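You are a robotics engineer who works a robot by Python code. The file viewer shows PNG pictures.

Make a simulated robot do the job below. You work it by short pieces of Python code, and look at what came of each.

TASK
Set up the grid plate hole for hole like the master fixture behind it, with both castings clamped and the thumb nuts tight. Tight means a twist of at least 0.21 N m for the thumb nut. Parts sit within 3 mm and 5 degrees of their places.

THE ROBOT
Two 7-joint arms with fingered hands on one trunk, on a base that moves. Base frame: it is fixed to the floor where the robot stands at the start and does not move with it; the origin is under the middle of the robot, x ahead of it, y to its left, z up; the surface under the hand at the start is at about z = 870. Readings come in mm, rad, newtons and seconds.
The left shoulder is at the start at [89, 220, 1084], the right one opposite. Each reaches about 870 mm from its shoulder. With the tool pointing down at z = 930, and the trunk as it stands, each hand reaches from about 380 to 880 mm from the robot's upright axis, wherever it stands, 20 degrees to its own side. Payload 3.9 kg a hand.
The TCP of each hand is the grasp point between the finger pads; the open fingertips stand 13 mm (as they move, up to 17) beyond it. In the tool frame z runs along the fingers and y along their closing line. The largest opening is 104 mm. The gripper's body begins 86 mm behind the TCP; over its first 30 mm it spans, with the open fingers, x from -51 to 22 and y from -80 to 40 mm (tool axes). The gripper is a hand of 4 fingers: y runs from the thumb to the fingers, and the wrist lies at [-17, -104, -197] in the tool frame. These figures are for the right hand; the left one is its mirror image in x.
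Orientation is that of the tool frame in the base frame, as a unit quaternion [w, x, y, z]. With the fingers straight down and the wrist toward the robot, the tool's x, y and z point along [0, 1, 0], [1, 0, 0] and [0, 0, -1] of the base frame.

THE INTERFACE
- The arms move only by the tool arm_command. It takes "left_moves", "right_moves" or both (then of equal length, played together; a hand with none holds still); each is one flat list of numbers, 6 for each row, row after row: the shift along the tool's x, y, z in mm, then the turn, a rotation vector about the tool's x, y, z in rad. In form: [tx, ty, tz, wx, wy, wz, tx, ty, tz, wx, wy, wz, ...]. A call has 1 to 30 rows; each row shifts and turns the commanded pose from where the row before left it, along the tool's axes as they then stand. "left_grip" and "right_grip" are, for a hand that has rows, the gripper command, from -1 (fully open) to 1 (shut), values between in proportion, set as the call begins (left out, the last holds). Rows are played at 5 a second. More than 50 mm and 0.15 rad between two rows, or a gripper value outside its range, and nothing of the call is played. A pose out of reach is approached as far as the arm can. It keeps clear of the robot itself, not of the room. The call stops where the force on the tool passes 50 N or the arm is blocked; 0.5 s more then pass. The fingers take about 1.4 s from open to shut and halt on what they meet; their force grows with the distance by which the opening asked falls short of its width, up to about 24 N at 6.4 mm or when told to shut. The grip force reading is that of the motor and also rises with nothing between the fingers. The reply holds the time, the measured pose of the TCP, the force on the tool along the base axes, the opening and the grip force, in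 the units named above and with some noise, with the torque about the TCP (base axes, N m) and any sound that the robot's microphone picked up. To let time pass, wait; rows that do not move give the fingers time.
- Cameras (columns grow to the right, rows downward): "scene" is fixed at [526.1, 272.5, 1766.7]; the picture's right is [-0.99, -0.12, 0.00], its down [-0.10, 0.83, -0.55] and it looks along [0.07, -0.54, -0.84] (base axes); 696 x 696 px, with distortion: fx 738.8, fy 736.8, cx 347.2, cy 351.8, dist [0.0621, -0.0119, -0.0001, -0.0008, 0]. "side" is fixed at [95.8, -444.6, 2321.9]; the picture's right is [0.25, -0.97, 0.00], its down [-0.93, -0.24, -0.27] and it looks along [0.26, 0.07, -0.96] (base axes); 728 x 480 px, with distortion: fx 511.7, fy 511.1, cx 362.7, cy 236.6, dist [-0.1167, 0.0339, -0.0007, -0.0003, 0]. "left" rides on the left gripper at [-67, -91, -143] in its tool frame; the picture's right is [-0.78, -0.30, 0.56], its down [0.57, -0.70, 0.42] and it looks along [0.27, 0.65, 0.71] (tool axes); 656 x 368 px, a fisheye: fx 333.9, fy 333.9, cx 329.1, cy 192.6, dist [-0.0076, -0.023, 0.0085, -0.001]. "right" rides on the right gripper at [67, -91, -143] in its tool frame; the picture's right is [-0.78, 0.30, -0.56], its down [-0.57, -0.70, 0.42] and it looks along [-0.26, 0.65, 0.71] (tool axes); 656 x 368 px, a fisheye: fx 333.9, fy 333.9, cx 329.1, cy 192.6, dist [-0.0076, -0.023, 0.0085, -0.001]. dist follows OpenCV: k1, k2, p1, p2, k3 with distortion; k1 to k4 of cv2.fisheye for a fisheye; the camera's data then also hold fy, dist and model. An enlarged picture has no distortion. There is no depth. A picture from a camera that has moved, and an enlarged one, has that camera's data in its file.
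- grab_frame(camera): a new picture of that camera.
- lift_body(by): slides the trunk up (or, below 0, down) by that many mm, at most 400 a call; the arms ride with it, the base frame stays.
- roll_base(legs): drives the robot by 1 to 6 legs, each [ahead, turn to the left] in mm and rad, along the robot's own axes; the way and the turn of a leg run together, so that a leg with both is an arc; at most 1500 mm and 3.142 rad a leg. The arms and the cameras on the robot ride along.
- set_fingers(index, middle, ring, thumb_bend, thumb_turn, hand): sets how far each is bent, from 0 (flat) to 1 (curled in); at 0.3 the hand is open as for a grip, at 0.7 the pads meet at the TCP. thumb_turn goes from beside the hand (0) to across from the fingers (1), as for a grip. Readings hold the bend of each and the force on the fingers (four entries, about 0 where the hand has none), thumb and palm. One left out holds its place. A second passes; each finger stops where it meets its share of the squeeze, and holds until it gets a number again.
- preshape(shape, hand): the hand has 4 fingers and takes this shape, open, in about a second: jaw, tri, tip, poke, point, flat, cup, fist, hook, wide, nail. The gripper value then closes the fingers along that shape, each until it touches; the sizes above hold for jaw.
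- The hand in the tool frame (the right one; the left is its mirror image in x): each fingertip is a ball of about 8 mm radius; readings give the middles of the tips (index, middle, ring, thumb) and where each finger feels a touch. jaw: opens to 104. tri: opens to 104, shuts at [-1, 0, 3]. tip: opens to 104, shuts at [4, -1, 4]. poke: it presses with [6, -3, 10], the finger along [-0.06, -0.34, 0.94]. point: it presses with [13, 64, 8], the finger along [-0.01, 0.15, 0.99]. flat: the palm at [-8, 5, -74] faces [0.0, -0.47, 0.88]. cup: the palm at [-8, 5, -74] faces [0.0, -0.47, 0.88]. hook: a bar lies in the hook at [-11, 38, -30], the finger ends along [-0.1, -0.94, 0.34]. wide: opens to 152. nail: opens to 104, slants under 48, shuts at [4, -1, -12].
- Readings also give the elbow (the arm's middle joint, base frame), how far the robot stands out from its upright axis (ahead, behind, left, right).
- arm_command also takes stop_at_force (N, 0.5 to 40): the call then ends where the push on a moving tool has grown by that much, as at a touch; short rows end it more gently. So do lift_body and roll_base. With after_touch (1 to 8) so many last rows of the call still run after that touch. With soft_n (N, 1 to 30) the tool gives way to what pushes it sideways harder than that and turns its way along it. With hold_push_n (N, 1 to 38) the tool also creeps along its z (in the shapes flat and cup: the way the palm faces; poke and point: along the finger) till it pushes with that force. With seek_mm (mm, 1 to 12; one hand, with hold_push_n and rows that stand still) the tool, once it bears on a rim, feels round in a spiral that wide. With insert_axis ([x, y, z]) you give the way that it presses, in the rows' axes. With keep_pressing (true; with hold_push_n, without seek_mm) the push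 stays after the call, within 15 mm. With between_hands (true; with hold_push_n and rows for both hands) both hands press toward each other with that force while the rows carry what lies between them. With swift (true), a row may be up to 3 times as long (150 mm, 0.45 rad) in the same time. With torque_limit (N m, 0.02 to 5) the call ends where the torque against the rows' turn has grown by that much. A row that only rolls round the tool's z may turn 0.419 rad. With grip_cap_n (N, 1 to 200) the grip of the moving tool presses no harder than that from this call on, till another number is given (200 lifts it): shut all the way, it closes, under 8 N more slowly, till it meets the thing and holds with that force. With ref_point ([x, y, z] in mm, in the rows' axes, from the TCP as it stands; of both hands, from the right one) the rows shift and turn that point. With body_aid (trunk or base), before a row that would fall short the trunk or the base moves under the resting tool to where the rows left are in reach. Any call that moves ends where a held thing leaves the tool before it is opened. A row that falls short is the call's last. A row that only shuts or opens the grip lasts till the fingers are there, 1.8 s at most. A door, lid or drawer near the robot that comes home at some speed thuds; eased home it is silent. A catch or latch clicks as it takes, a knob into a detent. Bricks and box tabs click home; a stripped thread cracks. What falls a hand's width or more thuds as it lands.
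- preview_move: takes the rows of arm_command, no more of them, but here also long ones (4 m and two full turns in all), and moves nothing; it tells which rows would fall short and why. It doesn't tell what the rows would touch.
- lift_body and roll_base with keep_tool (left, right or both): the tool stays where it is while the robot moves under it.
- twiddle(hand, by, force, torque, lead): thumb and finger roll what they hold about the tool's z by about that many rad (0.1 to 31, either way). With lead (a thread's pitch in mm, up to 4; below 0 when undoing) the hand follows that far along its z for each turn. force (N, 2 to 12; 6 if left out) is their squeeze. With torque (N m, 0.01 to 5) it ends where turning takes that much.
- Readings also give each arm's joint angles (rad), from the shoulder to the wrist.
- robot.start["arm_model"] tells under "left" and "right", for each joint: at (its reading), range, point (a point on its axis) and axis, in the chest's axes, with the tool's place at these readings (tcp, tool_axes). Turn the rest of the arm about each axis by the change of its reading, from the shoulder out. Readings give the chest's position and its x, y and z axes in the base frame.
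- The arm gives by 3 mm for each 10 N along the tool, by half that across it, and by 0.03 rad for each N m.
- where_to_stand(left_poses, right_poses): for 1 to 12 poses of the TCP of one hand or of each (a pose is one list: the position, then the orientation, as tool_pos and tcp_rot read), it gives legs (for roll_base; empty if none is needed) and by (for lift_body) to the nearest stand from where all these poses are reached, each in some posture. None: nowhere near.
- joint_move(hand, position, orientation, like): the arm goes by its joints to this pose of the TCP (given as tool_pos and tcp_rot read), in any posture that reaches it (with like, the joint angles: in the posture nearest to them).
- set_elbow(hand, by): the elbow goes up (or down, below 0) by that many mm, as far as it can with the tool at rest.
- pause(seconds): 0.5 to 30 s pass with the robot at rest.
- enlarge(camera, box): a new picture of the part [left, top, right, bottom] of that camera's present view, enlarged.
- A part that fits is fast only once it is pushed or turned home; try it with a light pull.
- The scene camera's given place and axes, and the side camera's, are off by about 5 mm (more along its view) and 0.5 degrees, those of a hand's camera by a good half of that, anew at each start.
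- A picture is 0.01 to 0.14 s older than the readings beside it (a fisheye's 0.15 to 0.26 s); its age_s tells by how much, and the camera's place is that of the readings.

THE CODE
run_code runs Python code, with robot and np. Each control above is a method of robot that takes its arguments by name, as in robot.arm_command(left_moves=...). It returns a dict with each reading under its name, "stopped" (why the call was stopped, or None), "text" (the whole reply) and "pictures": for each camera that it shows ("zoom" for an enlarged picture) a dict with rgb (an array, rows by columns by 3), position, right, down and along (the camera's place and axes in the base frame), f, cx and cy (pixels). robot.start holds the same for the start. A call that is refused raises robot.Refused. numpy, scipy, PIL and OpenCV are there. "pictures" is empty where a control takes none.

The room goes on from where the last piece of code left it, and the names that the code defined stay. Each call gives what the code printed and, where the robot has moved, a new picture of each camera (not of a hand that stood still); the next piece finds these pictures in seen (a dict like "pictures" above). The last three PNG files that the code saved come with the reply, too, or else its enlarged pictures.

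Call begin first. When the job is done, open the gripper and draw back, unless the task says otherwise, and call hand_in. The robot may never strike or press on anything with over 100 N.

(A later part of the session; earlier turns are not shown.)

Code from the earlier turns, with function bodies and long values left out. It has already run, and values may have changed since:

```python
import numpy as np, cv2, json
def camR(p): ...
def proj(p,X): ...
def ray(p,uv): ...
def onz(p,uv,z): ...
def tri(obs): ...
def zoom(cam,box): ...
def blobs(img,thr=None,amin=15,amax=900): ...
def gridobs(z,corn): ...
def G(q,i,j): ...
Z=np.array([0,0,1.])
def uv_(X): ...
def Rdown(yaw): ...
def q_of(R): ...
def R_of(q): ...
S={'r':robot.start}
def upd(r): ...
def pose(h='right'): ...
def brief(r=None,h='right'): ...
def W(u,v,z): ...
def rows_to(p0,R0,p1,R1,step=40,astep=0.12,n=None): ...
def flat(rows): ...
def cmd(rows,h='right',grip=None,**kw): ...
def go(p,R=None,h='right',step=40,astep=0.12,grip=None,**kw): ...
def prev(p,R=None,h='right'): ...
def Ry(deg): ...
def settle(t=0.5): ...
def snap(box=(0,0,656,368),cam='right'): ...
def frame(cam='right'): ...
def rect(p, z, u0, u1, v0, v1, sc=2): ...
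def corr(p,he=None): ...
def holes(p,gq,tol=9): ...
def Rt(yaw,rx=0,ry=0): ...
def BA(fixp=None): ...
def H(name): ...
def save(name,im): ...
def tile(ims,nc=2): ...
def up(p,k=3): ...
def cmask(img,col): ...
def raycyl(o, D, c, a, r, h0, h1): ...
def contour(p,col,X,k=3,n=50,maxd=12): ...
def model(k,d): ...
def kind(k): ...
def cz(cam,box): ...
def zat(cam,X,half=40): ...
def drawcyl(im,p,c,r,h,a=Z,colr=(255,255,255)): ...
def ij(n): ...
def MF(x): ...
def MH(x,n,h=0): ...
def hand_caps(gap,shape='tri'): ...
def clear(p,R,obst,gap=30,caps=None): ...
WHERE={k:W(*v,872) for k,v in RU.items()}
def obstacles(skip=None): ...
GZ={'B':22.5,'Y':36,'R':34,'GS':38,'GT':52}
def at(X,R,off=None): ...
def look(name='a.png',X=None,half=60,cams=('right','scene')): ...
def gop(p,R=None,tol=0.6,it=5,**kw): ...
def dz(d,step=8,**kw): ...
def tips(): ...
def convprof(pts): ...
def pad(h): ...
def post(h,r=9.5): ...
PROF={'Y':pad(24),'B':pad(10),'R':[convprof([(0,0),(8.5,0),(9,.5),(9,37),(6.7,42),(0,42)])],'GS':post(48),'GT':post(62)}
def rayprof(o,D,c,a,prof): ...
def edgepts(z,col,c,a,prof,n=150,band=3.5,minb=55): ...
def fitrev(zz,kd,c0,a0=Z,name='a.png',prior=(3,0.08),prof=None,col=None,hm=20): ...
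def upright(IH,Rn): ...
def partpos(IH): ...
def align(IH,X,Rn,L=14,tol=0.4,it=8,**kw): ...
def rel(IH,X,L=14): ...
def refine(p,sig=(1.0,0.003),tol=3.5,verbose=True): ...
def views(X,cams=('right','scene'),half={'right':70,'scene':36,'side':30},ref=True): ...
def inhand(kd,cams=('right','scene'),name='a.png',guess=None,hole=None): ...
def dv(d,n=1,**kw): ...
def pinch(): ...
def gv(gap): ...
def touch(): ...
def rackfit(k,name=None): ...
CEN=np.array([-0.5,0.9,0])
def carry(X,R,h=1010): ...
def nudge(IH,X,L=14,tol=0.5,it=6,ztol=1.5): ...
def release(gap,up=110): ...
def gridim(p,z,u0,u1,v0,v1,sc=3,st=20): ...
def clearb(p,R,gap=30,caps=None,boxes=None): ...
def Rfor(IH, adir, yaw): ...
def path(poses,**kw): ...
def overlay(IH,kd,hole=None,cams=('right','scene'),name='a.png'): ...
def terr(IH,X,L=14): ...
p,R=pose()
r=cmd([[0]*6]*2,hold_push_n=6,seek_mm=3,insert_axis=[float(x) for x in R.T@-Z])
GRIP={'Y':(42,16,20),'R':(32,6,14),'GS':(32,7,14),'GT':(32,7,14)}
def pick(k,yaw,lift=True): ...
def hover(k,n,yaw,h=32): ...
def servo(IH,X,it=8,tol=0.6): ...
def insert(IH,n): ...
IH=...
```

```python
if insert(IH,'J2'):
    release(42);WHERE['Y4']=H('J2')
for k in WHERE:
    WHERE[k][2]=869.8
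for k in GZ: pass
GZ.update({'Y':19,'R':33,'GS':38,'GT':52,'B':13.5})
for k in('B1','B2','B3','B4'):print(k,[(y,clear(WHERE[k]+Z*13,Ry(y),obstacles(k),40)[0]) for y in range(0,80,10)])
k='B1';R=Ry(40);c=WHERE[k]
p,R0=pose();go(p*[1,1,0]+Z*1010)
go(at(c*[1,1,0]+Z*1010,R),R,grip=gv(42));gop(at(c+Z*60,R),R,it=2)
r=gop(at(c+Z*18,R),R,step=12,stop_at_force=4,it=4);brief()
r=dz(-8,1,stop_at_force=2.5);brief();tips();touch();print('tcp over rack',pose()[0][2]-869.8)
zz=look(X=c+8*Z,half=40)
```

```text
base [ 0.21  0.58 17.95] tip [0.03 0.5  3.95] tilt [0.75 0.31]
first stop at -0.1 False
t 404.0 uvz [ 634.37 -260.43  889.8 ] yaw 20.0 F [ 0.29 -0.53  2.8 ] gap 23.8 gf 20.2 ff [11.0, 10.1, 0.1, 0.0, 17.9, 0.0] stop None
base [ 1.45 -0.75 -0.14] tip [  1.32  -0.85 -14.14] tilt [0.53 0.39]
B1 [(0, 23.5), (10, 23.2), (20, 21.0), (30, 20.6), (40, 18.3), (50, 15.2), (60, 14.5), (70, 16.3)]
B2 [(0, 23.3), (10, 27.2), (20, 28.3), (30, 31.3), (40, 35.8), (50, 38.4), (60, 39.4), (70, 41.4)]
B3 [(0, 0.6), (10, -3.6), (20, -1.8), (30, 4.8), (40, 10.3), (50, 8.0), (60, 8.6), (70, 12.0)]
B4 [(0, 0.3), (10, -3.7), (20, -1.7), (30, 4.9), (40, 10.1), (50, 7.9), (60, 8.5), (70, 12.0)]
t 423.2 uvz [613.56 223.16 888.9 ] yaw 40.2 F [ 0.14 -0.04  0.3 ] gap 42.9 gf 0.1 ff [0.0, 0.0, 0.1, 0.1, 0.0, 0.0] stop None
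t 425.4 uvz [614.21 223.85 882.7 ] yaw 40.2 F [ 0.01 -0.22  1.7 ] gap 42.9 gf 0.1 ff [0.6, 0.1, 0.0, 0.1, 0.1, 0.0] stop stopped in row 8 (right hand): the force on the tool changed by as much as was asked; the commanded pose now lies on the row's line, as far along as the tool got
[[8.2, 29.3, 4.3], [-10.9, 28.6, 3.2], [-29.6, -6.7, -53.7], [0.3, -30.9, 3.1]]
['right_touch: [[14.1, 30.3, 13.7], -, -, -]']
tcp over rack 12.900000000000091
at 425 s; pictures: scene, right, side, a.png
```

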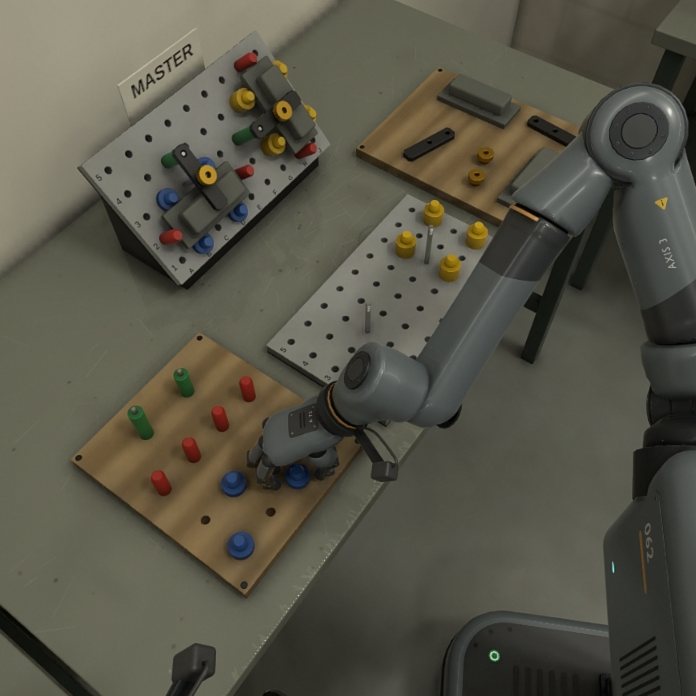

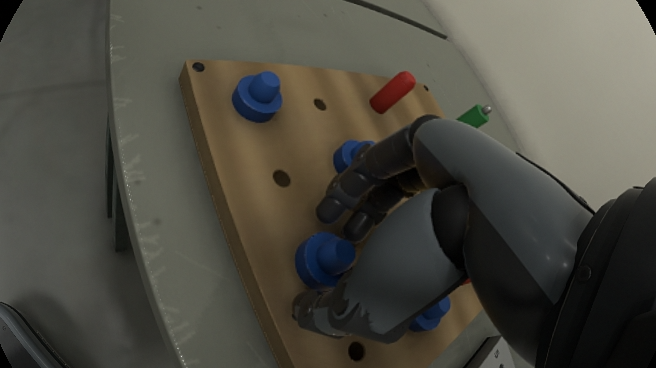

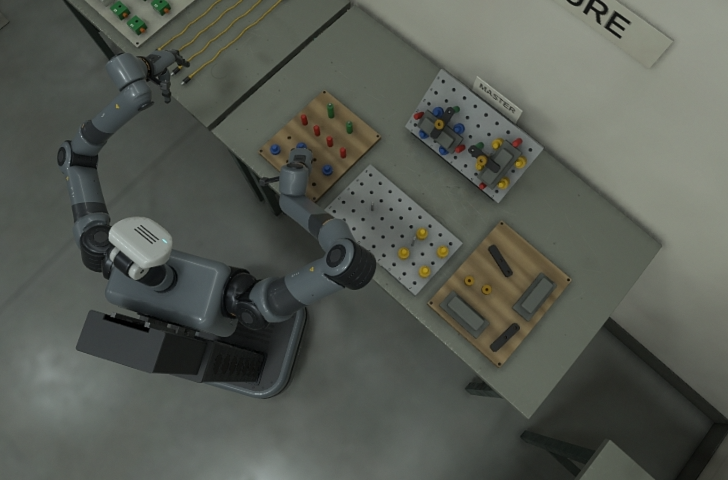

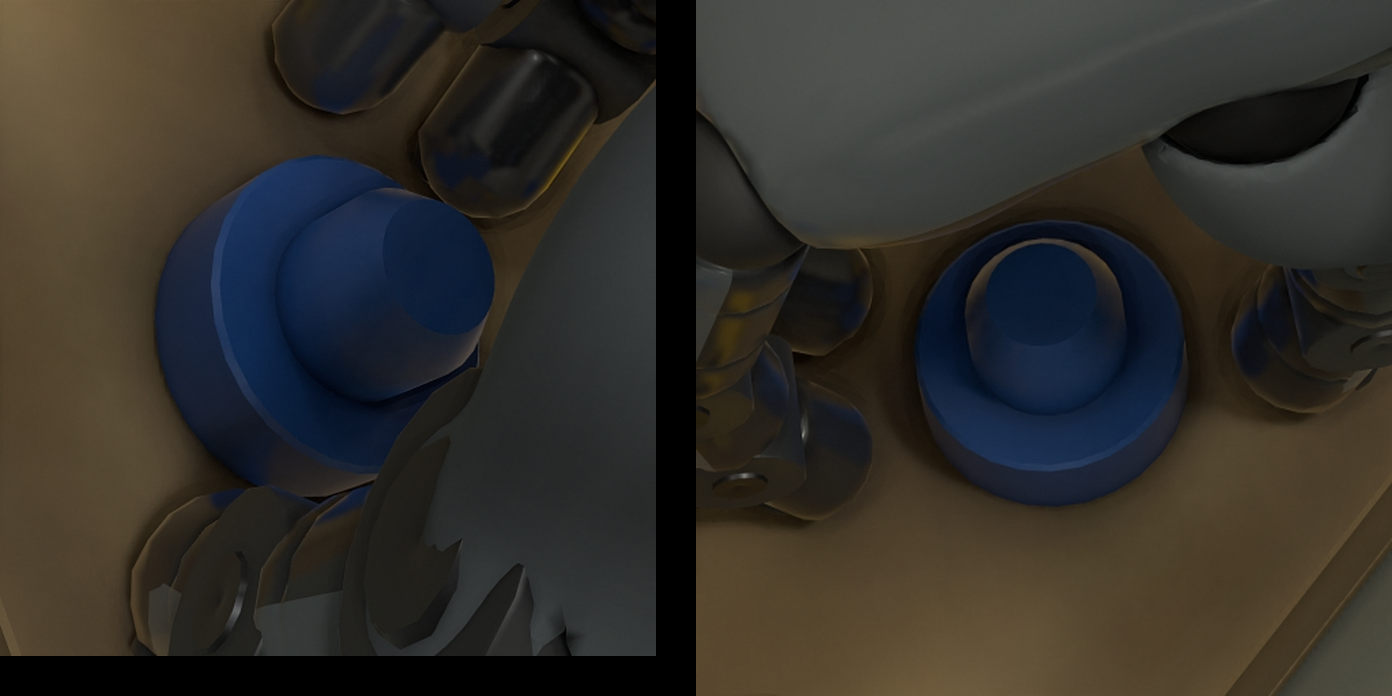

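```python
PROF['B']=pad(11)
r=cmd([[0]*6],grip=gv(18),grip_cap_n=16);settle();brief();tips();touch();rackfit(k)
r=dz(8,4,stop_at_force=8);settle();brief();tips();rackfit(k)
for j in range(2):
    for i in range(4):
        dv((0.3*(-1)**i,0,1.2*(-1)**i));settle(2)
    brief();tips();touch();c_,a_=rackfit(k,'a.png');print('base height',c_[2]-869.8)
```

```text
t 426.6 uvz [614.12 223.8  882.6 ] yaw 40.1 F [-0.84 -0.34  0.1 ] gap 25.6 gf 16.0 ff [8.0, 6.1, 0.0, 0.0, 14.7, 0.0] stop None
[[8.4, 19.5, 3.8], [-11.3, 19.5, 2.1], [-30.4, -7.0, -59.8], [0.2, -19.4, 1.6]]
['right_touch: [[7.3, 15.1, 4.3], [-8.7, 14.9, 3.0], -, [-0.9, -15.3, 3.0]]']
fit n [98, 64] med 0.06 tilt [4.38 0.55]
in hand [-1.51  1.71 12.95] [ -2.41   3.87 -57.12]
t 427.9 uvz [614.53 223.68 890.1 ] yaw 40.1 F [-0.73 -0.97 -1.3 ] gap 25.5 gf 16.1 ff [7.7, 6.2, 0.1, 0.0, 14.0, 0.0] stop None
[[8.4, 19.5, 3.8], [-11.3, 19.5, 2.1], [-29.8, -4.8, -63.8], [0.2, -19.4, 1.6]]
fit n [83, 90] med 0.22 tilt [ 4.52 -5.82]
in hand [-0.73  1.61 11.82] [ -7.3   -0.2  -56.83]
t 437.7 uvz [614.16 225.19 890.9 ] yaw 40.1 F [ 0.09  0.05 -0.5 ] gap 24.2 gf 15.6 ff [7.0, 6.1, 0.0, 0.0, 13.1, 0.0] stop None
[[8.4, 19.5, 3.8], [-10.8, 19.6, 3.8], [-29.8, -4.8, -63.8], [-0.9, -20.6, 2.7]]
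['right_touch: [[6.3, 14.8, 4.5], [-8.4, 15.2, 2.9], -, [-1.4, -15.3, 1.4]]']
fit n [80, 97] med 0.07 tilt [1.7  0.39]
in hand [-2.57  1.2  12.24] [ -0.72   1.64 -57.27]
base height 8.858071257735446
t 447.4 uvz [614.93 223.56 890.5 ] yaw 40.1 F [-0.74 -0.52 -0.7 ] gap 25.0 gf 16.2 ff [7.3, 7.4, 0.0, 0.0, 13.8, 0.1] stop None
[[8.4, 19.5, 3.8], [-11.0, 18.5, 3.6], [-29.8, -4.8, -63.8], [-1.1, -21.0, 2.4]]
['right_touch: [[5.7, 15.3, 4.1], [-9.2, 13.9, 3.0], -, [-1.3, -15.4, 1.7]]']
fit n [85, 92] med 0.07 tilt [-0.01 -0.53]
in hand [-1.15  1.29 12.18] [ -0.33  -0.26 -57.3 ]
base height 8.518362876196761
at 447 s; pictures: scene, right, side, a.png
```

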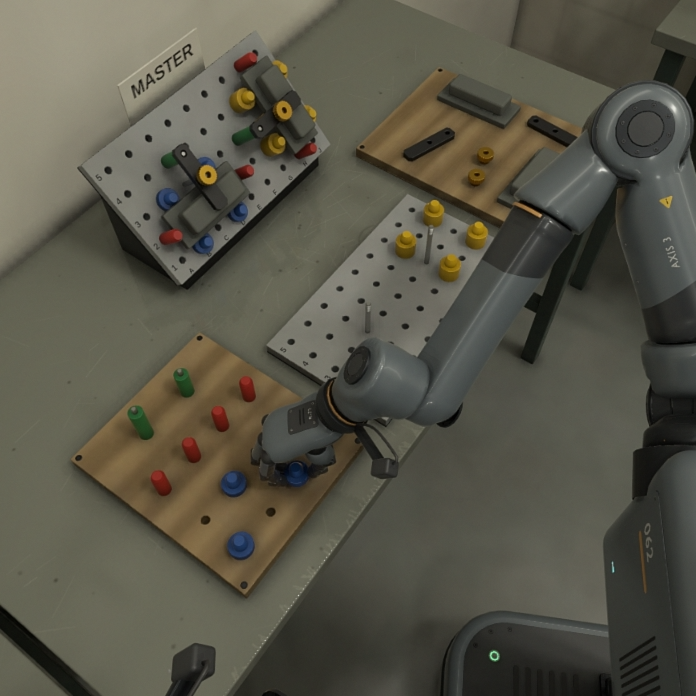

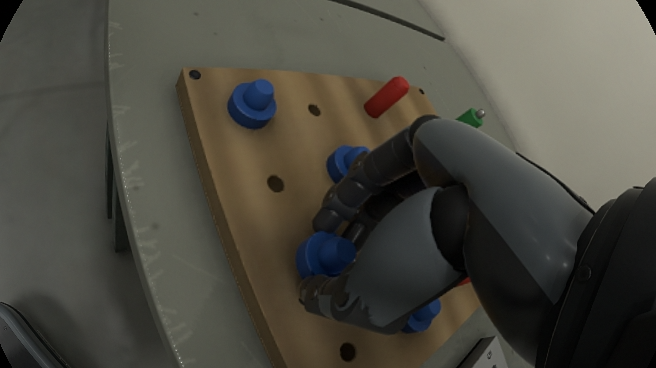

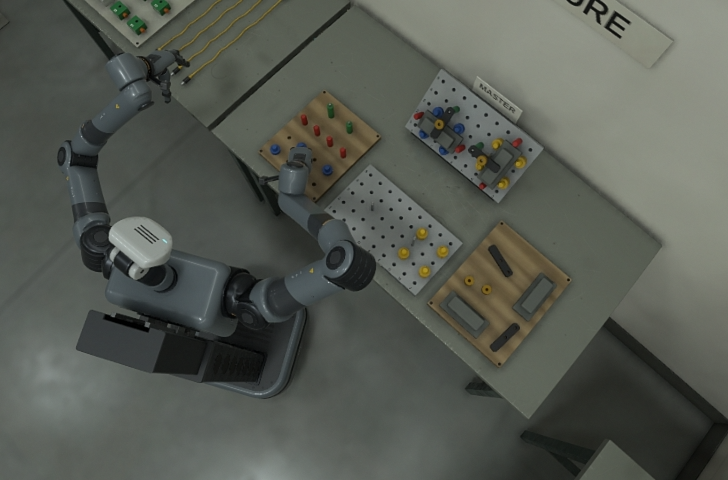

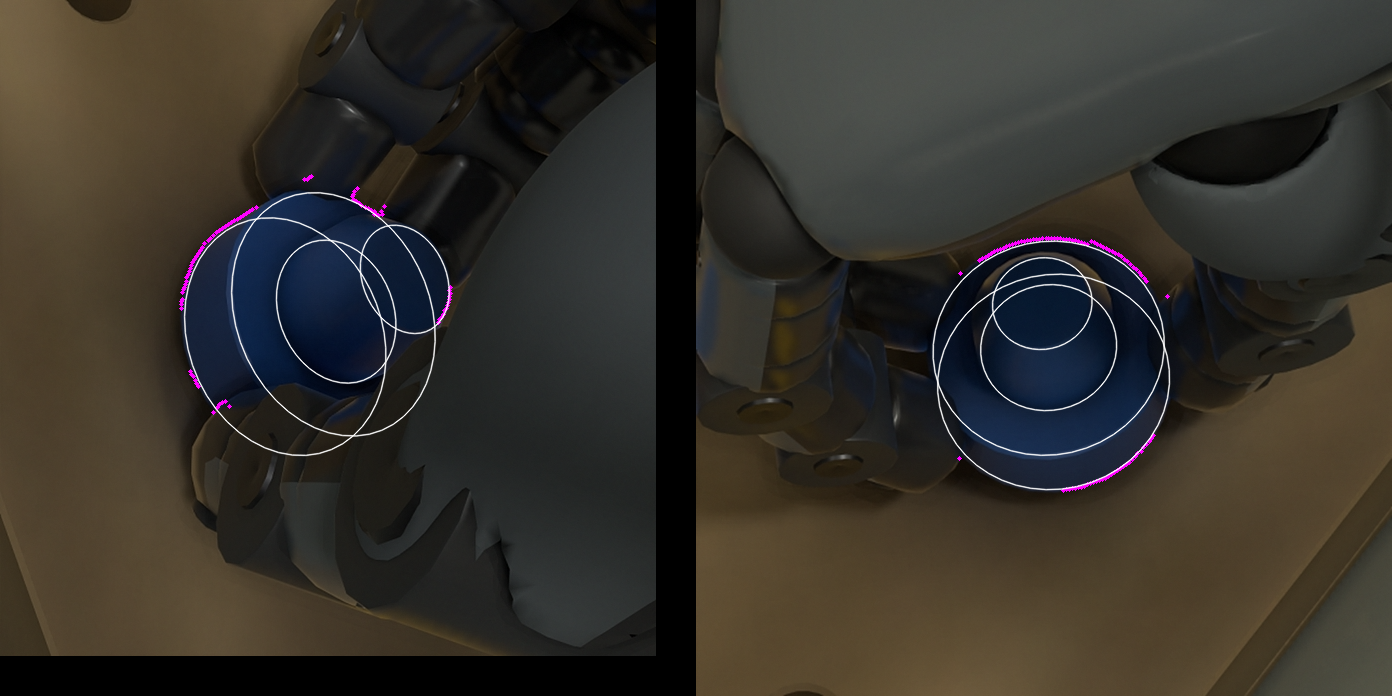

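```python
GZ['B']=12.5;GRIP['B']=(40,18,16)
for n in('B3','D3','B1','D1'):print(n,[(y,clear(at(H(n)+Z*12.5,Ry(y)),Ry(y),obstacles('B1'),38)[0]) for y in range(-10,75,5)])
r=dz(16,5,stop_at_force=10);brief()
IH=hover('B1','B3',46)
```

```text
B3 [(-10, -5.8), (-5, -5.1), (0, -4.7), (5, -4.5), (10, -3.8), (15, -3.5), (20, -3.1), (25, -1.7), (30, 0.1), (35, 2.4), (40, 4.8), (45, 7.4), (50, 8.9), (55, 5.7), (60, 2.5), (65, -0.9), (70, -4.4)]
D3 [(-10, 29.4), (-5, 28.2), (0, 26.8), (5, 24.4), (10, 22.1), (15, 19.7), (20, 17.3), (25, 14.6), (30, 11.5), (35, 8.4), (40, 5.3), (45, 2.0), (50, -1.3), (55, -4.6), (60, -7.9), (65, -11.1), (70, -14.0)]
B1 [(-10, 23.3), (-5, 24.6), (0, 26.7), (5, 29.5), (10, 32.8), (15, 33.0), (20, 31.9), (25, 31.4), (30, 31.6), (35, 32.3), (40, 33.7), (45, 35.6), (50, 37.9), (55, 40.4), (60, 43.0), (65, 44.8), (70, 44.9)]
D1 [(-10, 36.4), (-5, 34.5), (0, 33.1), (5, 32.3), (10, 32.1), (15, 31.8), (20, 28.6), (25, 26.0), (30, 24.1), (35, 23.1), (40, 22.9), (45, 23.7), (50, 25.3), (55, 27.7), (60, 30.7), (65, 34.0), (70, 32.5)]
t 448.6 uvz [613.8  222.72 905.8 ] yaw 40.1 F [-0.29  0.53 -1.  ] gap 25.0 gf 16.1 ff [7.4, 7.3, 0.0, 0.0, 13.8, 0.0] stop None
clear (7.9, 'C3')
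t 453.9 uvz [673.4   21.14 912.  ] yaw 45.9 F [ 0.24 -0.44 -1.5 ] gap 25.1 gf 16.1 ff [6.7, 7.8, 0.0, 0.1, 13.2, 0.1] stop None
refine 8 mean err [-0.09  0.79] dx [0.3  0.71 0.18] [ 0.66  0.05 -0.87] res 0.57
fit n [105, 150] med 0.16 tilt [3.34 3.21]
in hand [-2.97  2.24 11.31] [ -0.39   4.51 -57.12]
base [ 1.35 -0.68 30.89] tip [ 0.53 -1.46 16.94] tilt [3.34 3.21]
at 454 s; pictures: scene, right, side, a.png
```

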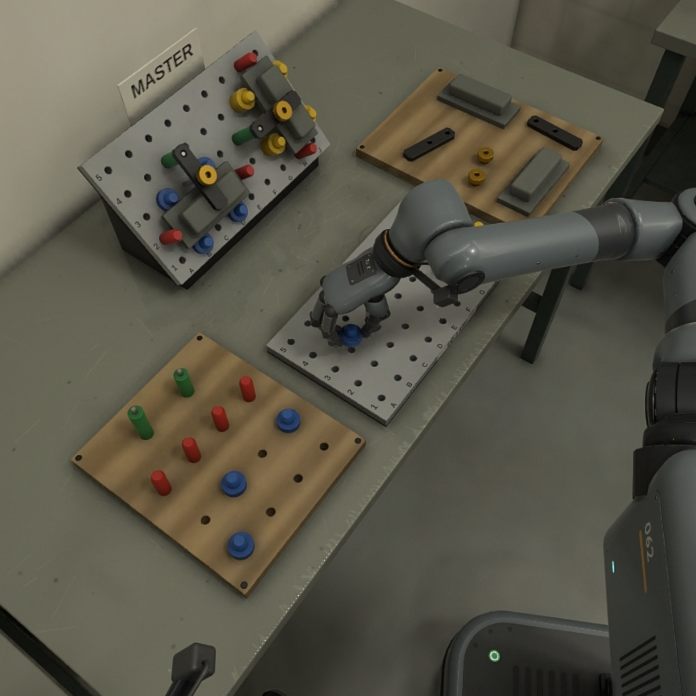

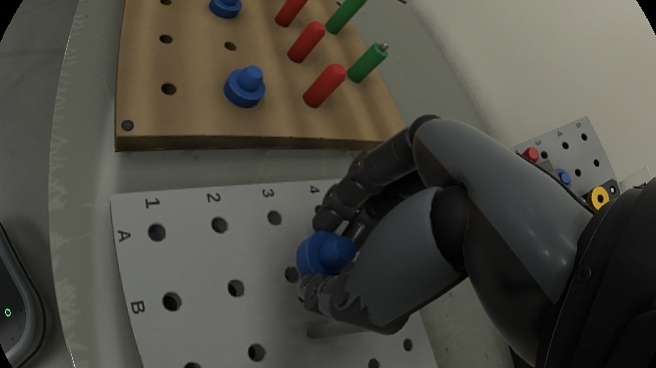

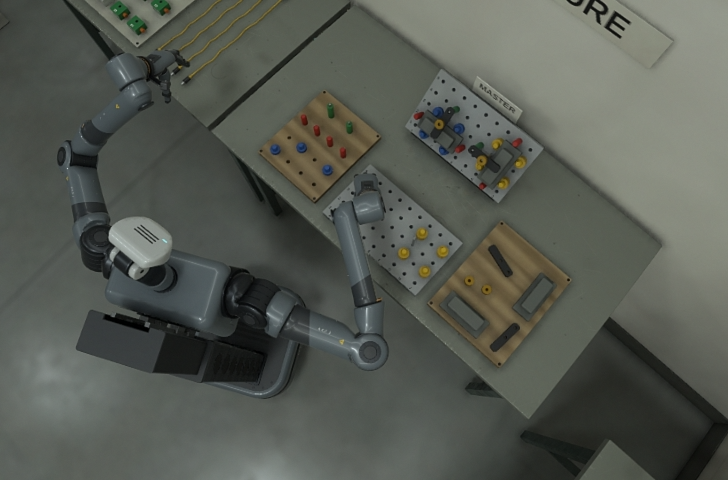

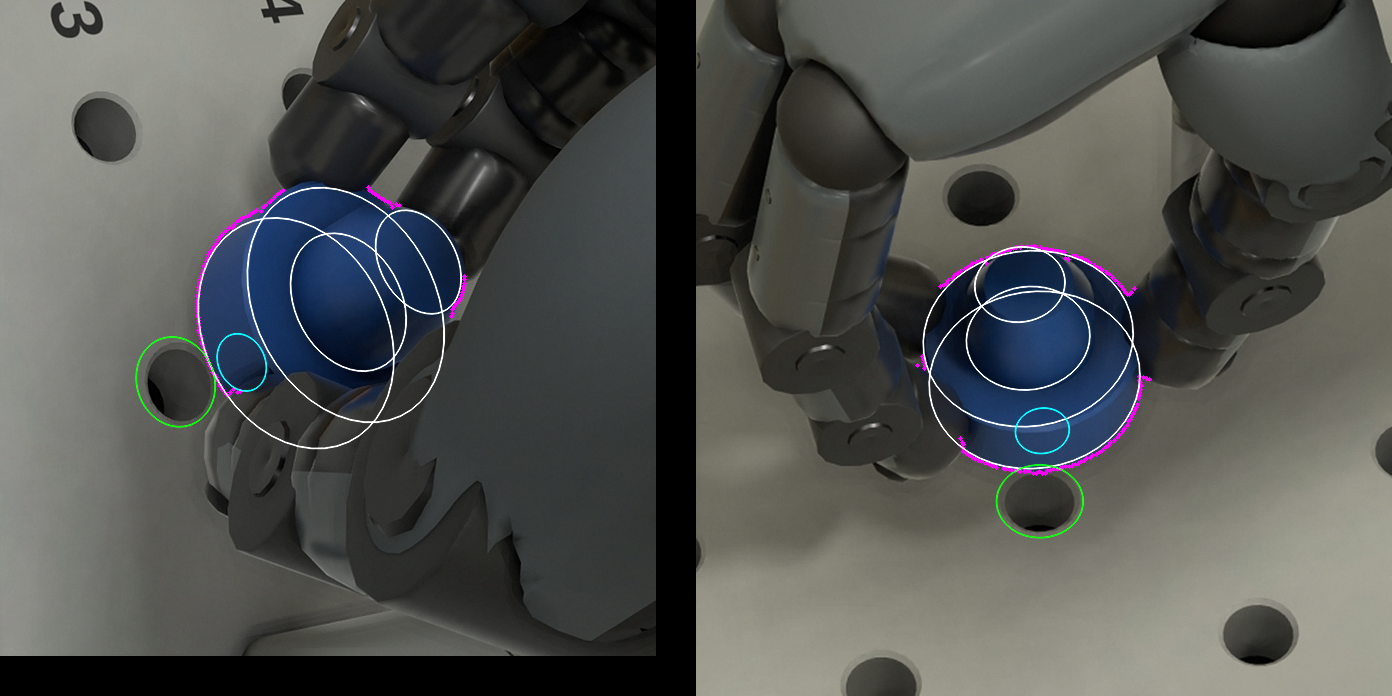

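```python
def damp(IH,f=0.5,hm=8):
    a=IH[1]*f+np.array([0,0,-1.])*(1-f);a/=np.linalg.norm(a);return (IH[0]+IH[1]*hm-a*hm,a)
def pickB(k,yaw):
    op,cl,cap=GRIP['B'];R=Ry(yaw);c=WHERE[k]
    print('clear',clear(at(c+Z*13,R),R,obstacles(k),op))
    p,R0=pose()
    if p[2]<1000: go(p*[1,1,0]+Z*1010)
    go(at(c*[1,1,0]+Z*1010,R),R,grip=gv(op+1));gop(at(c+Z*60,R),R,it=2)
    r=gop(at(c+Z*18,R),R,step=12,stop_at_force=4,it=4)
    if r['stopped']: return False
    r=dz(-8,1,stop_at_force=2.5);h=pose()[0][2]-869.8;print('tcp over rack',h)
    if h>14.5:return False
    r=cmd([[0]*6],grip=gv(cl),grip_cap_n=cap);settle();brief();tips()
    r=dz(8,4,stop_at_force=10);settle();brief()
    if r['stopped'] or S['r']['right_finger_gap']<22.5:return False
    r=dz(16,5,stop_at_force=10);return not r['stopped']
if insert(damp(IH),'B3'):
    dv((0,0,0.8));release(38);WHERE['B1']=H('B3')
    if pickB('B3',40): IH=hover('B3','D3',15)
```

```text
base [-0.21 -0.32 21.87] tip [-0.6  -0.74  7.89] tilt [1.63 1.73]
first stop at 1.8 True
t 463.6 uvz [672.87  21.08 882.9 ] yaw 45.9 F [2.31 1.6  0.2 ] gap 24.8 gf 15.7 ff [10.4, 7.8, 0.1, 0.1, 12.8, 0.0] stop stopped in row 8 (right hand): the force on the tool changed by as much as was asked; the commanded pose now lies on the row's line, as far along as the tool got
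base [ 1.08 -0.5   1.78] tip [  0.72  -0.87 -12.21] tilt [1.49 1.51]
clear (11.3, 'R1')
tcp over rack 13.200000000000045
t 482.9 uvz [674.82 166.81 882.6 ] yaw 40.2 F [-1.94  0.42  0.3 ] gap 25.7 gf 16.4 ff [6.8, 5.2, 0.1, 0.0, 13.3, 0.0] stop None
[[9.3, 21.6, 4.0], [-10.5, 20.3, 3.0], [-30.3, -6.4, -63.4], [-0.1, -20.6, 1.9]]
t 484.3 uvz [674.93 167.44 891.1 ] yaw 40.2 F [-0.38  0.48 -1.8 ] gap 25.7 gf 16.5 ff [7.0, 5.4, 0.0, 0.0, 13.0, 0.0] stop None
clear (20.2, 'C3')
t 490.7 uvz [673.64 -55.73 916.9 ] yaw 15.2 F [ 0.83 -0.69 -1.7 ] gap 25.2 gf 15.6 ff [7.4, 6.1, 0.0, 0.1, 12.8, 0.0] stop None
refine 17 mean err [ 0.16 -0.56] dx [-0.93  0.01  0.65] [-1.05 -1.05  0.12] res 0.51
fit n [119, 140] med 0.16 tilt [1.74 0.54]
in hand [-1.94  3.15 13.84] [ -0.07   2.   -57.26]
base [ 1.48  1.89 33.26] tip [ 1.05  1.76 19.27] tilt [1.74 0.54]
at 491 s; pictures: scene, right, side, a.png
```

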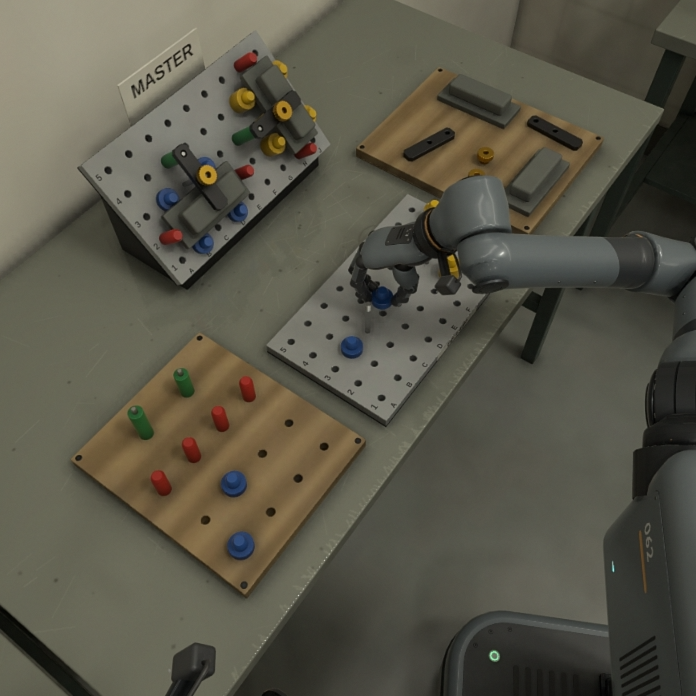

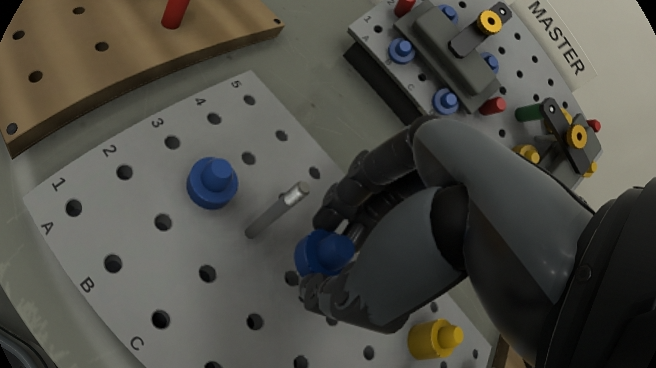

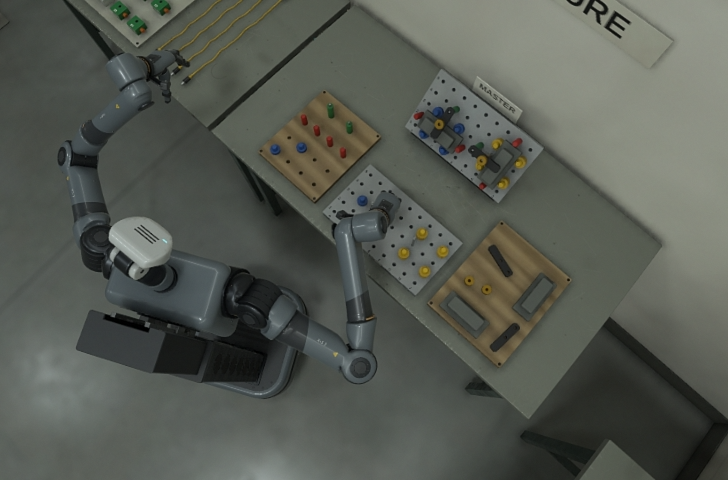

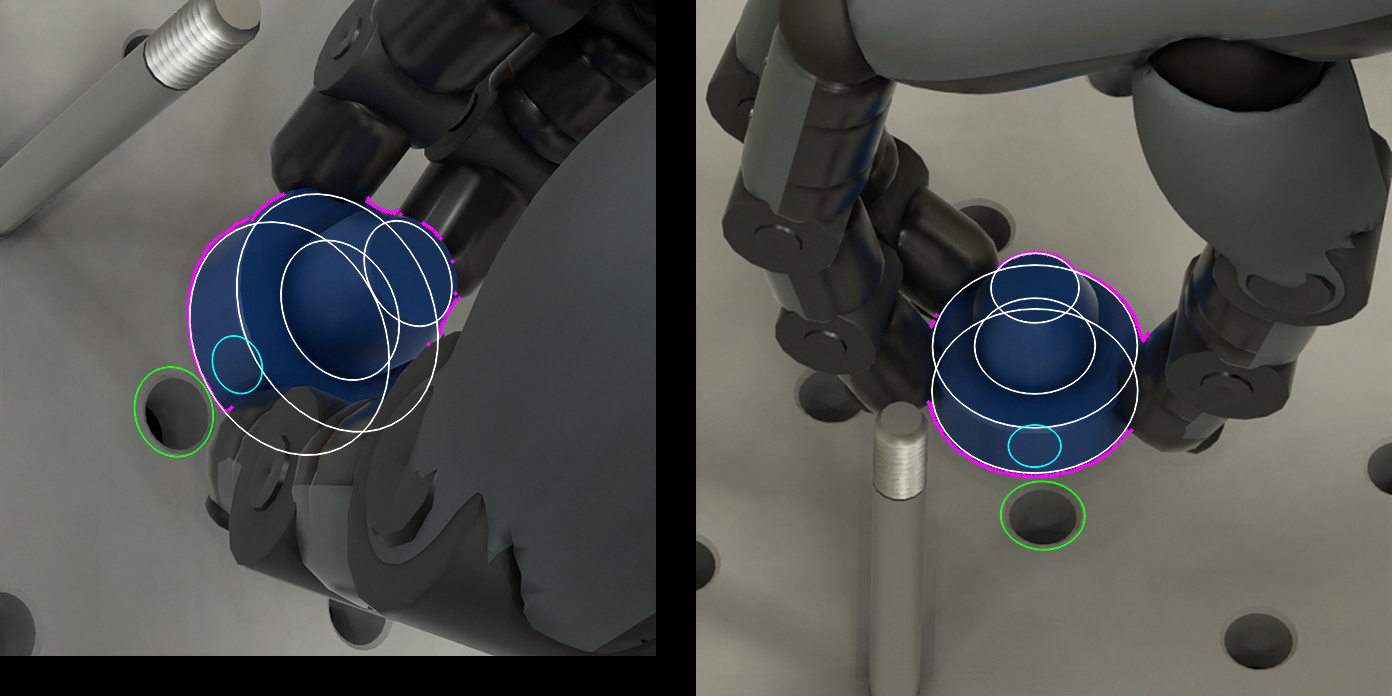

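```python
def sane(IH,kd):
    ok=np.linalg.norm(IH[0][:2]-CEN[:2])<4 and abs(IH[0][2]-GZ[kd])<3.5 and IH[1][2]<-np.cos(np.radians(6));print('sane',ok);return ok
if insert(damp(IH,.7),'D3'):
    dv((0,0,0.8));release(38);WHERE['B3']=H('D3')
    for n,y in(('D1',45),('B1',50)):print(prev(at(H(n)+Z*12,Ry(y)),Ry(y)).split('\n')[0])
    if pickB('B4',40): IH=hover('B4','D1',45);print(S['r']['right_joint angles'])
```

```text
base [ 0.27 -0.73 19.66] tip [-0.01 -0.83  5.67] tilt [1.16 0.41]
first stop at 14.2 True
stopped in row 2 (right hand): it sank and bears again, or is held from two sides; the commanded pose is now the measured one
t 505.1 uvz [675.24 -59.07 883.4 ] yaw 15.2 F [ 0.11 -0.62  0.3 ] gap 24.1 gf 15.7 ff [8.6, 6.4, 0.0, 0.0, 14.1, 0.0] stop stopped in row 2 (right hand): it sank and bears again, or is held from two sides; the commanded pose is now the measured one
base [ 2.92 -1.51 -0.29] tip [  2.39  -1.69 -14.28] tilt [2.16 0.73]
every row is in reach
right hand would fall short: row 3, 4 (row 3: joint 1, 4 at its end (1 is at the shoulder); short by 11.0 mm and 0.035 rad; another posture of the arm reaches the last pose; with body_aid the robot looks for a place from which the rows are in reach)
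clear (11.2, 'R3')
tcp over rack 14.400000000000091
t 525.5 uvz [674.62 278.9  884.2 ] yaw 39.9 F [-2.2   0.28  0.3 ] gap 27.1 gf 10.7 ff [5.4, 3.5, 0.0, 0.0, 9.9, 0.0] stop None
[[9.8, 21.0, 4.0], [-11.6, 19.7, 3.1], [-30.4, -5.1, -62.7], [0.9, -20.9, 2.3]]
t 526.8 uvz [674.29 278.04 890.5 ] yaw 39.9 F [-1.25 -0.   -1.1 ] gap 25.6 gf 12.1 ff [5.9, 3.4, 0.0, 0.1, 9.6, 0.0] stop None
clear (23.2, 'C3')
t 534.9 uvz [596.21 -61.63 917.2 ] yaw 45.3 F [ 0.47 -0.65 -0.7 ] gap 25.2 gf 15.7 ff [7.9, 5.4, 0.0, 0.0, 12.5, 0.0] stop None
refine 15 mean err [-1.03 -0.99] dx [ 0.11 -0.25  0.16] [-2.86 -1.25 -0.97] res 1.00
fit n [108, 150] med 0.17 tilt [4.08 3.66]
in hand [-0.96  1.55 15.1 ] [ -0.6    5.11 -57.07]
base [ 2.21 -2.64 32.28] tip [ 1.21 -3.53 18.35] tilt [4.08 3.66]
[-1.159, 1.143, 1.194, 2.51, 1.651, -1.033, -0.009]
at 535 s; pictures: scene, right, side, a.png
```

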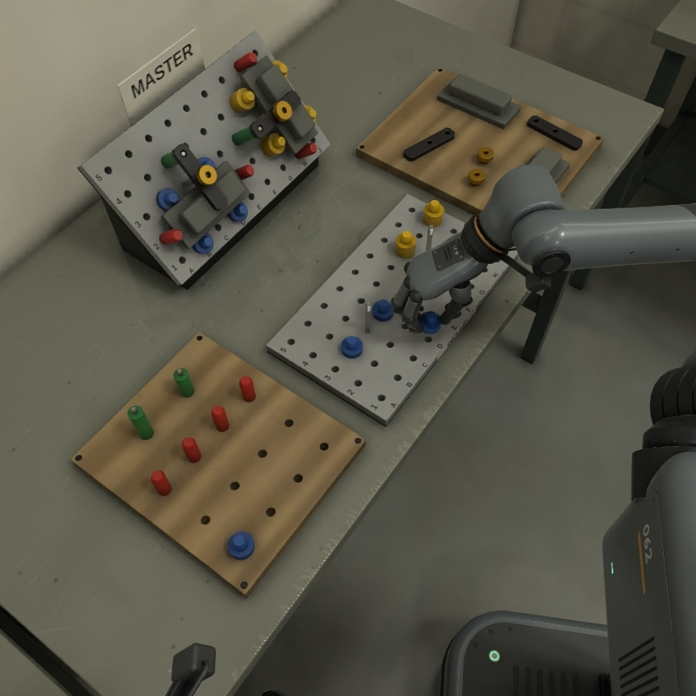

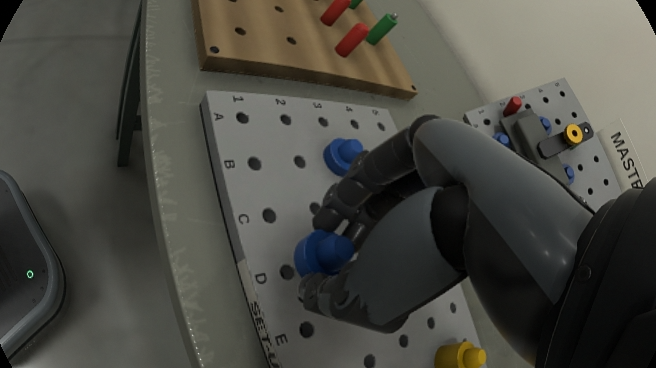

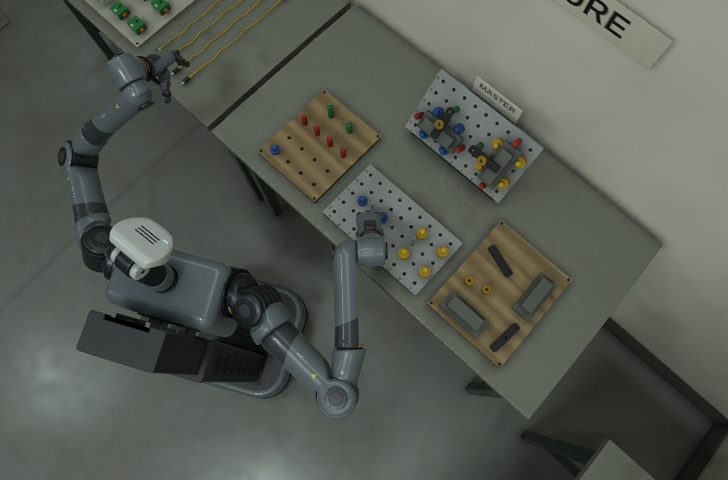

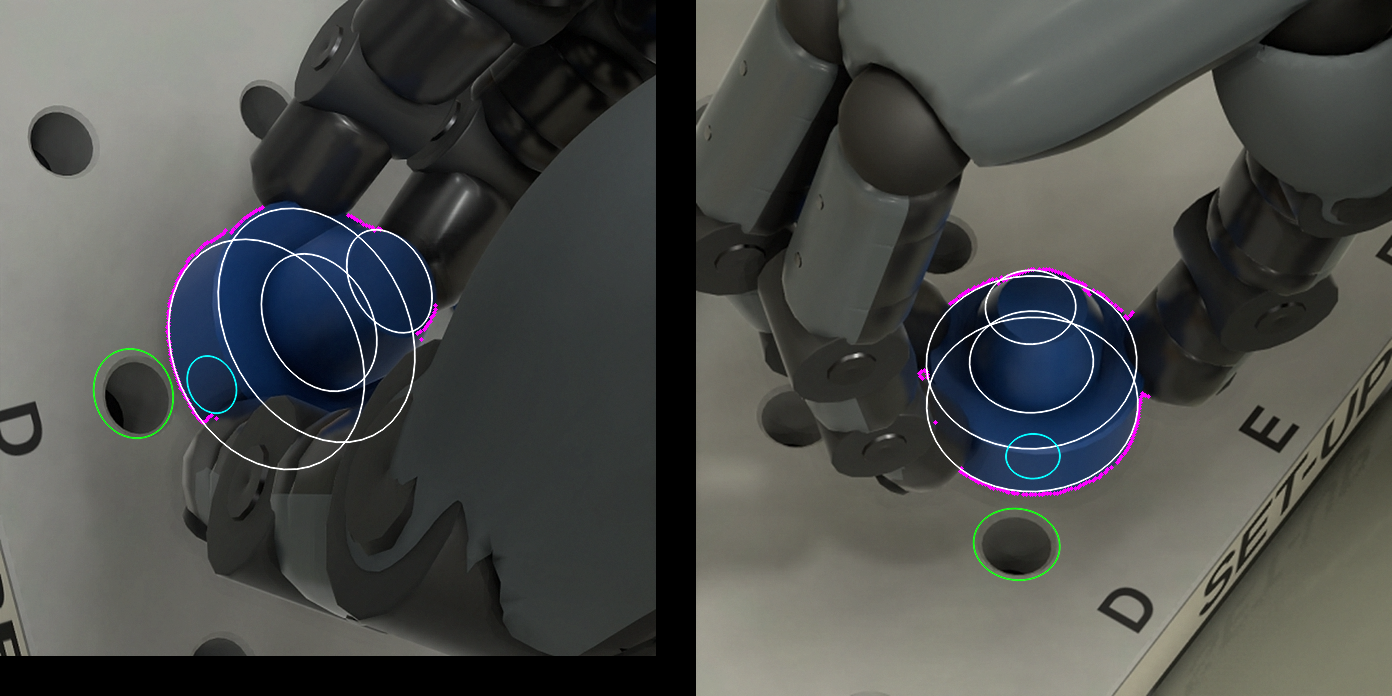

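```python
R=Ry(65);go(at(H('D1')+Z*42,R),R,astep=0.1);settle();print(S['r']['right_joint angles'])
IH=inhand('B',hole=H('D1'),guess=damp(IH));rel(IH,H('D1'))
if sane(damp(IH),'B') and insert(damp(IH,.5),'D1'):
    dv((0,0,0.8));release(38);WHERE['B4']=H('D1')
    for y in(50,60,70,80):print(y,prev(at(H('B1')+Z*12,Ry(y)),Ry(y)).split('\n')[0],clear(at(H('B1')+Z*12.5,Ry(y)),Ry(y),obstacles(),38))
```

```text
[-0.812, 1.079, 1.016, 2.398, 1.791, -1.306, -0.394]
refine 8 mean err [ 0.21 -0.28] dx [-0.42 -0.34 -0.27] [-0.01 -0.99 -0.78] res 0.35
fit n [95, 105] med 0.16 tilt [2.   1.95]
in hand [-1.    1.07 14.21] [ -0.98   2.87 -57.22]
base [ 0.34  1.05 27.39] tip [-0.15  0.57 13.4 ] tilt [2.   1.95]
sane True
base [-0.17  0.34 19.18] tip [-0.37  0.1   5.18] tilt [0.83 0.97]
first stop at -0.2 True
t 542.9 uvz [595.39 -59.91 883.8 ] yaw 64.7 F [-1.09 -0.93  0.9 ] gap 25.2 gf 16.1 ff [7.8, 5.9, 0.0, 0.1, 13.7, 0.0] stop stopped in row 8 (right hand): the force on the tool changed by as much as was asked; the commanded pose now lies on the row's line, as far along as the tool got
base [ 1.23 -0.5  -0.22] tip [  1.06  -0.74 -14.21] tilt [0.72 0.96]
50 right hand would fall short: row 3 (row 3: joint 1, 4 at its end (1 is at the shoulder); short by 36.0 mm and 0.07 rad; another posture of the arm reaches the last pose; with body_aid the robot looks for a place from which the rows are in reach) (26.5, 'B1')
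60 every row is in reach (26.8, 'B1')
70 every row is in reach (25.3, 'B4')
80 every row is in reach (22.6, 'B4')
at 547 s; pictures: scene, right, side, a.png
```

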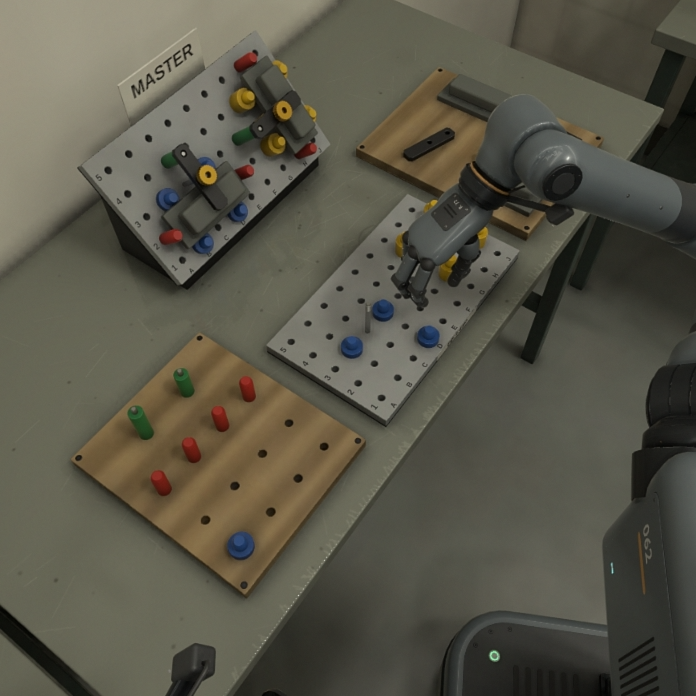

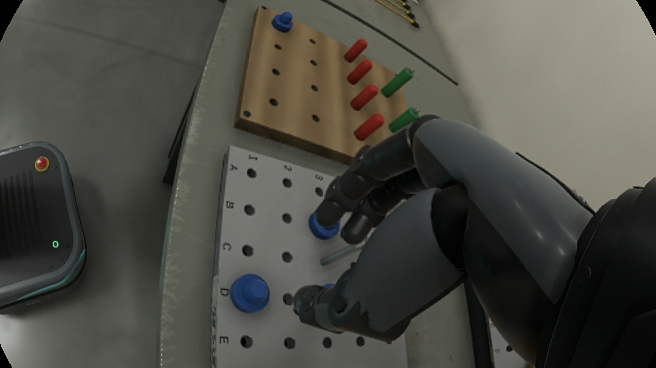

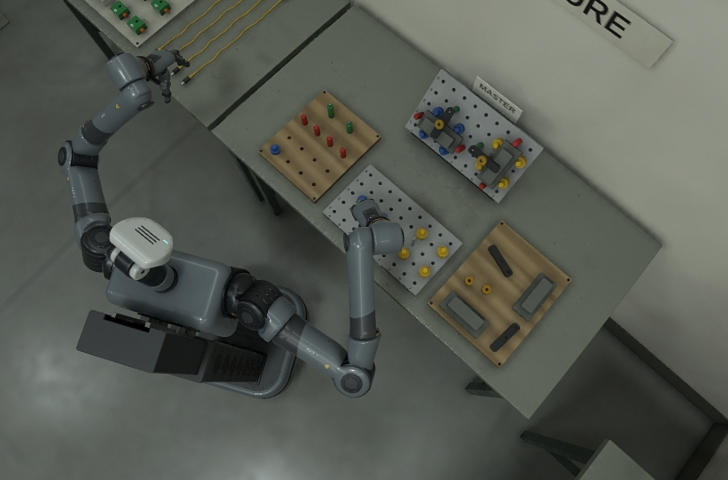

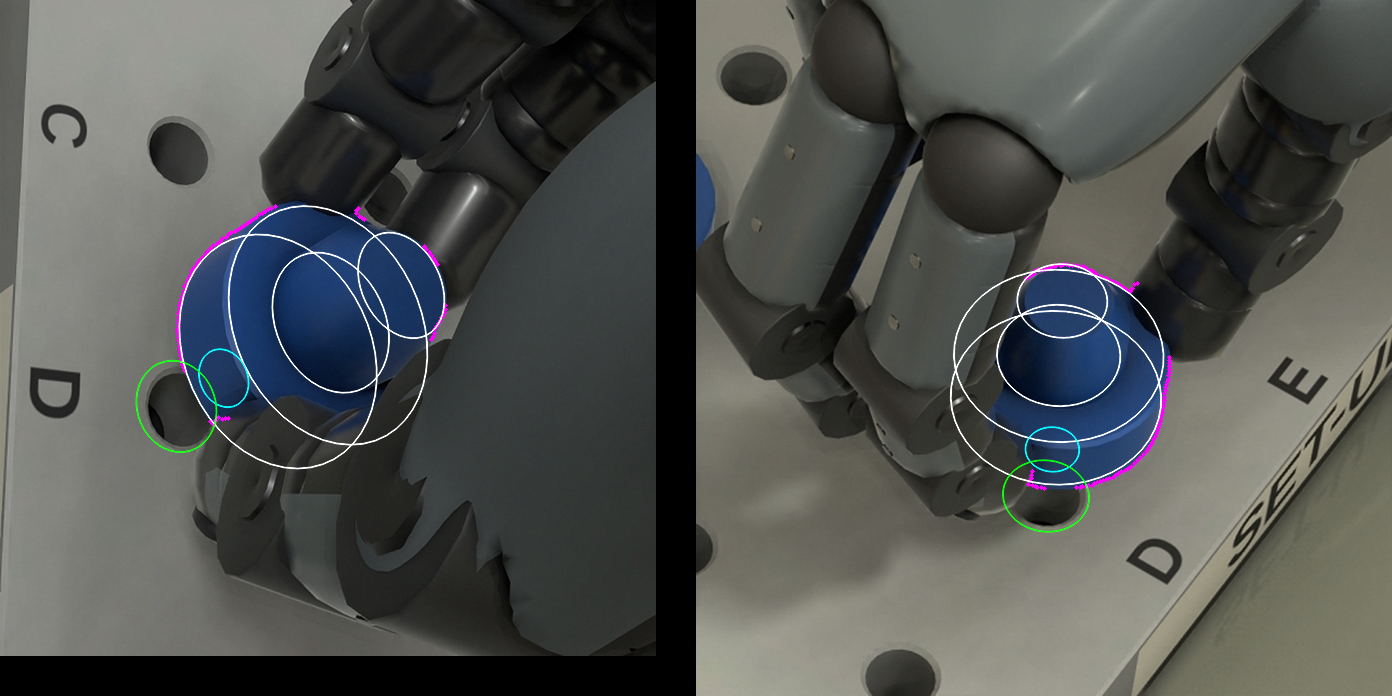

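```python
def pickB(k,yaw):
    op,cl,cap=GRIP['B'];R=Ry(yaw);c=WHERE[k]
    print('clear',clear(at(c+Z*13,R),R,obstacles(k),op))
    p,R0=pose()
    if p[2]<1000: go(p*[1,1,0]+Z*1010)
    print(prev(at(c*[1,1,0]+Z*1010,R),R).split('\n')[0])
    go(at(c*[1,1,0]+Z*1010,R),R,grip=gv(op+1));gop(at(c+Z*60,R),R,it=2)
    r=gop(at(c+Z*18,R),R,step=12,stop_at_force=4,it=4)
    if r['stopped']: return False
    r=dz(-11,1,stop_at_force=2.5);h=pose()[0][2]-869.8;print('tcp over rack',h)
    if h>14.5:return False
    r=cmd([[0]*6],grip=gv(cl),grip_cap_n=cap);settle();brief();tips()
    r=dz(8,4,stop_at_force=10);settle();brief()
    if r['stopped'] or S['r']['right_finger_gap']<22.5:return False
    r=dz(16,5,stop_at_force=10);return not r['stopped']
go(W(650,50,1010),Ry(70))
if pickB('B2',65): IH=hover('B2','B1',72);print(S['r']['right_joint angles'])
```

```text
clear (69.2, 'R4')
every row is in reach
tcp over rack 13.400000000000091
t 563.7 uvz [614.57 328.85 883.  ] yaw 65.1 F [0.92 3.12 1.9 ] gap 27.8 gf 15.8 ff [8.2, 6.4, 0.1, 0.0, 11.1, 0.2] stop None
[[8.5, 24.9, 4.0], [-10.7, 22.3, 3.7], [-30.0, -5.9, -64.1], [-0.2, -17.3, 1.6]]
t 565.1 uvz [614.91 329.48 891.2 ] yaw 65.1 F [ 0.77 -0.38  1.3 ] gap 22.9 gf 11.0 ff [5.1, 3.2, 0.1, 0.0, 8.1, 0.1] stop None
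clear (24.0, 'B4')
STOP stopped in row 9 (right hand): the held thing left the tool; the commanded pose is now the measured one
t 572.5 uvz [592.13  19.99 914.7 ] yaw 71.8 F [ 0.58 -0.02  0.3 ] gap 16.5 gf 0.0 ff [0.0, 0.1, 0.0, 0.0, 0.0, 0.0] stop None
refine 6 mean err [-0.23  0.96] dx [0.06 1.19 0.64] [ 0.37 -0.54  0.63] res 0.48
fit n [0, 0] med 0.00 tilt [-0.08 -0.35]
in hand [-0.5  0.9 12.5] [  0.    0.  -57.3]
base [-2.85 -0.55 32.4 ] tip [-2.83 -0.47 18.4 ] tilt [-0.08 -0.35]
[-0.866, 1.351, 0.997, 2.428, 1.866, -1.103, -0.314]
at 573 s; pictures: scene, right, side, a.png
```

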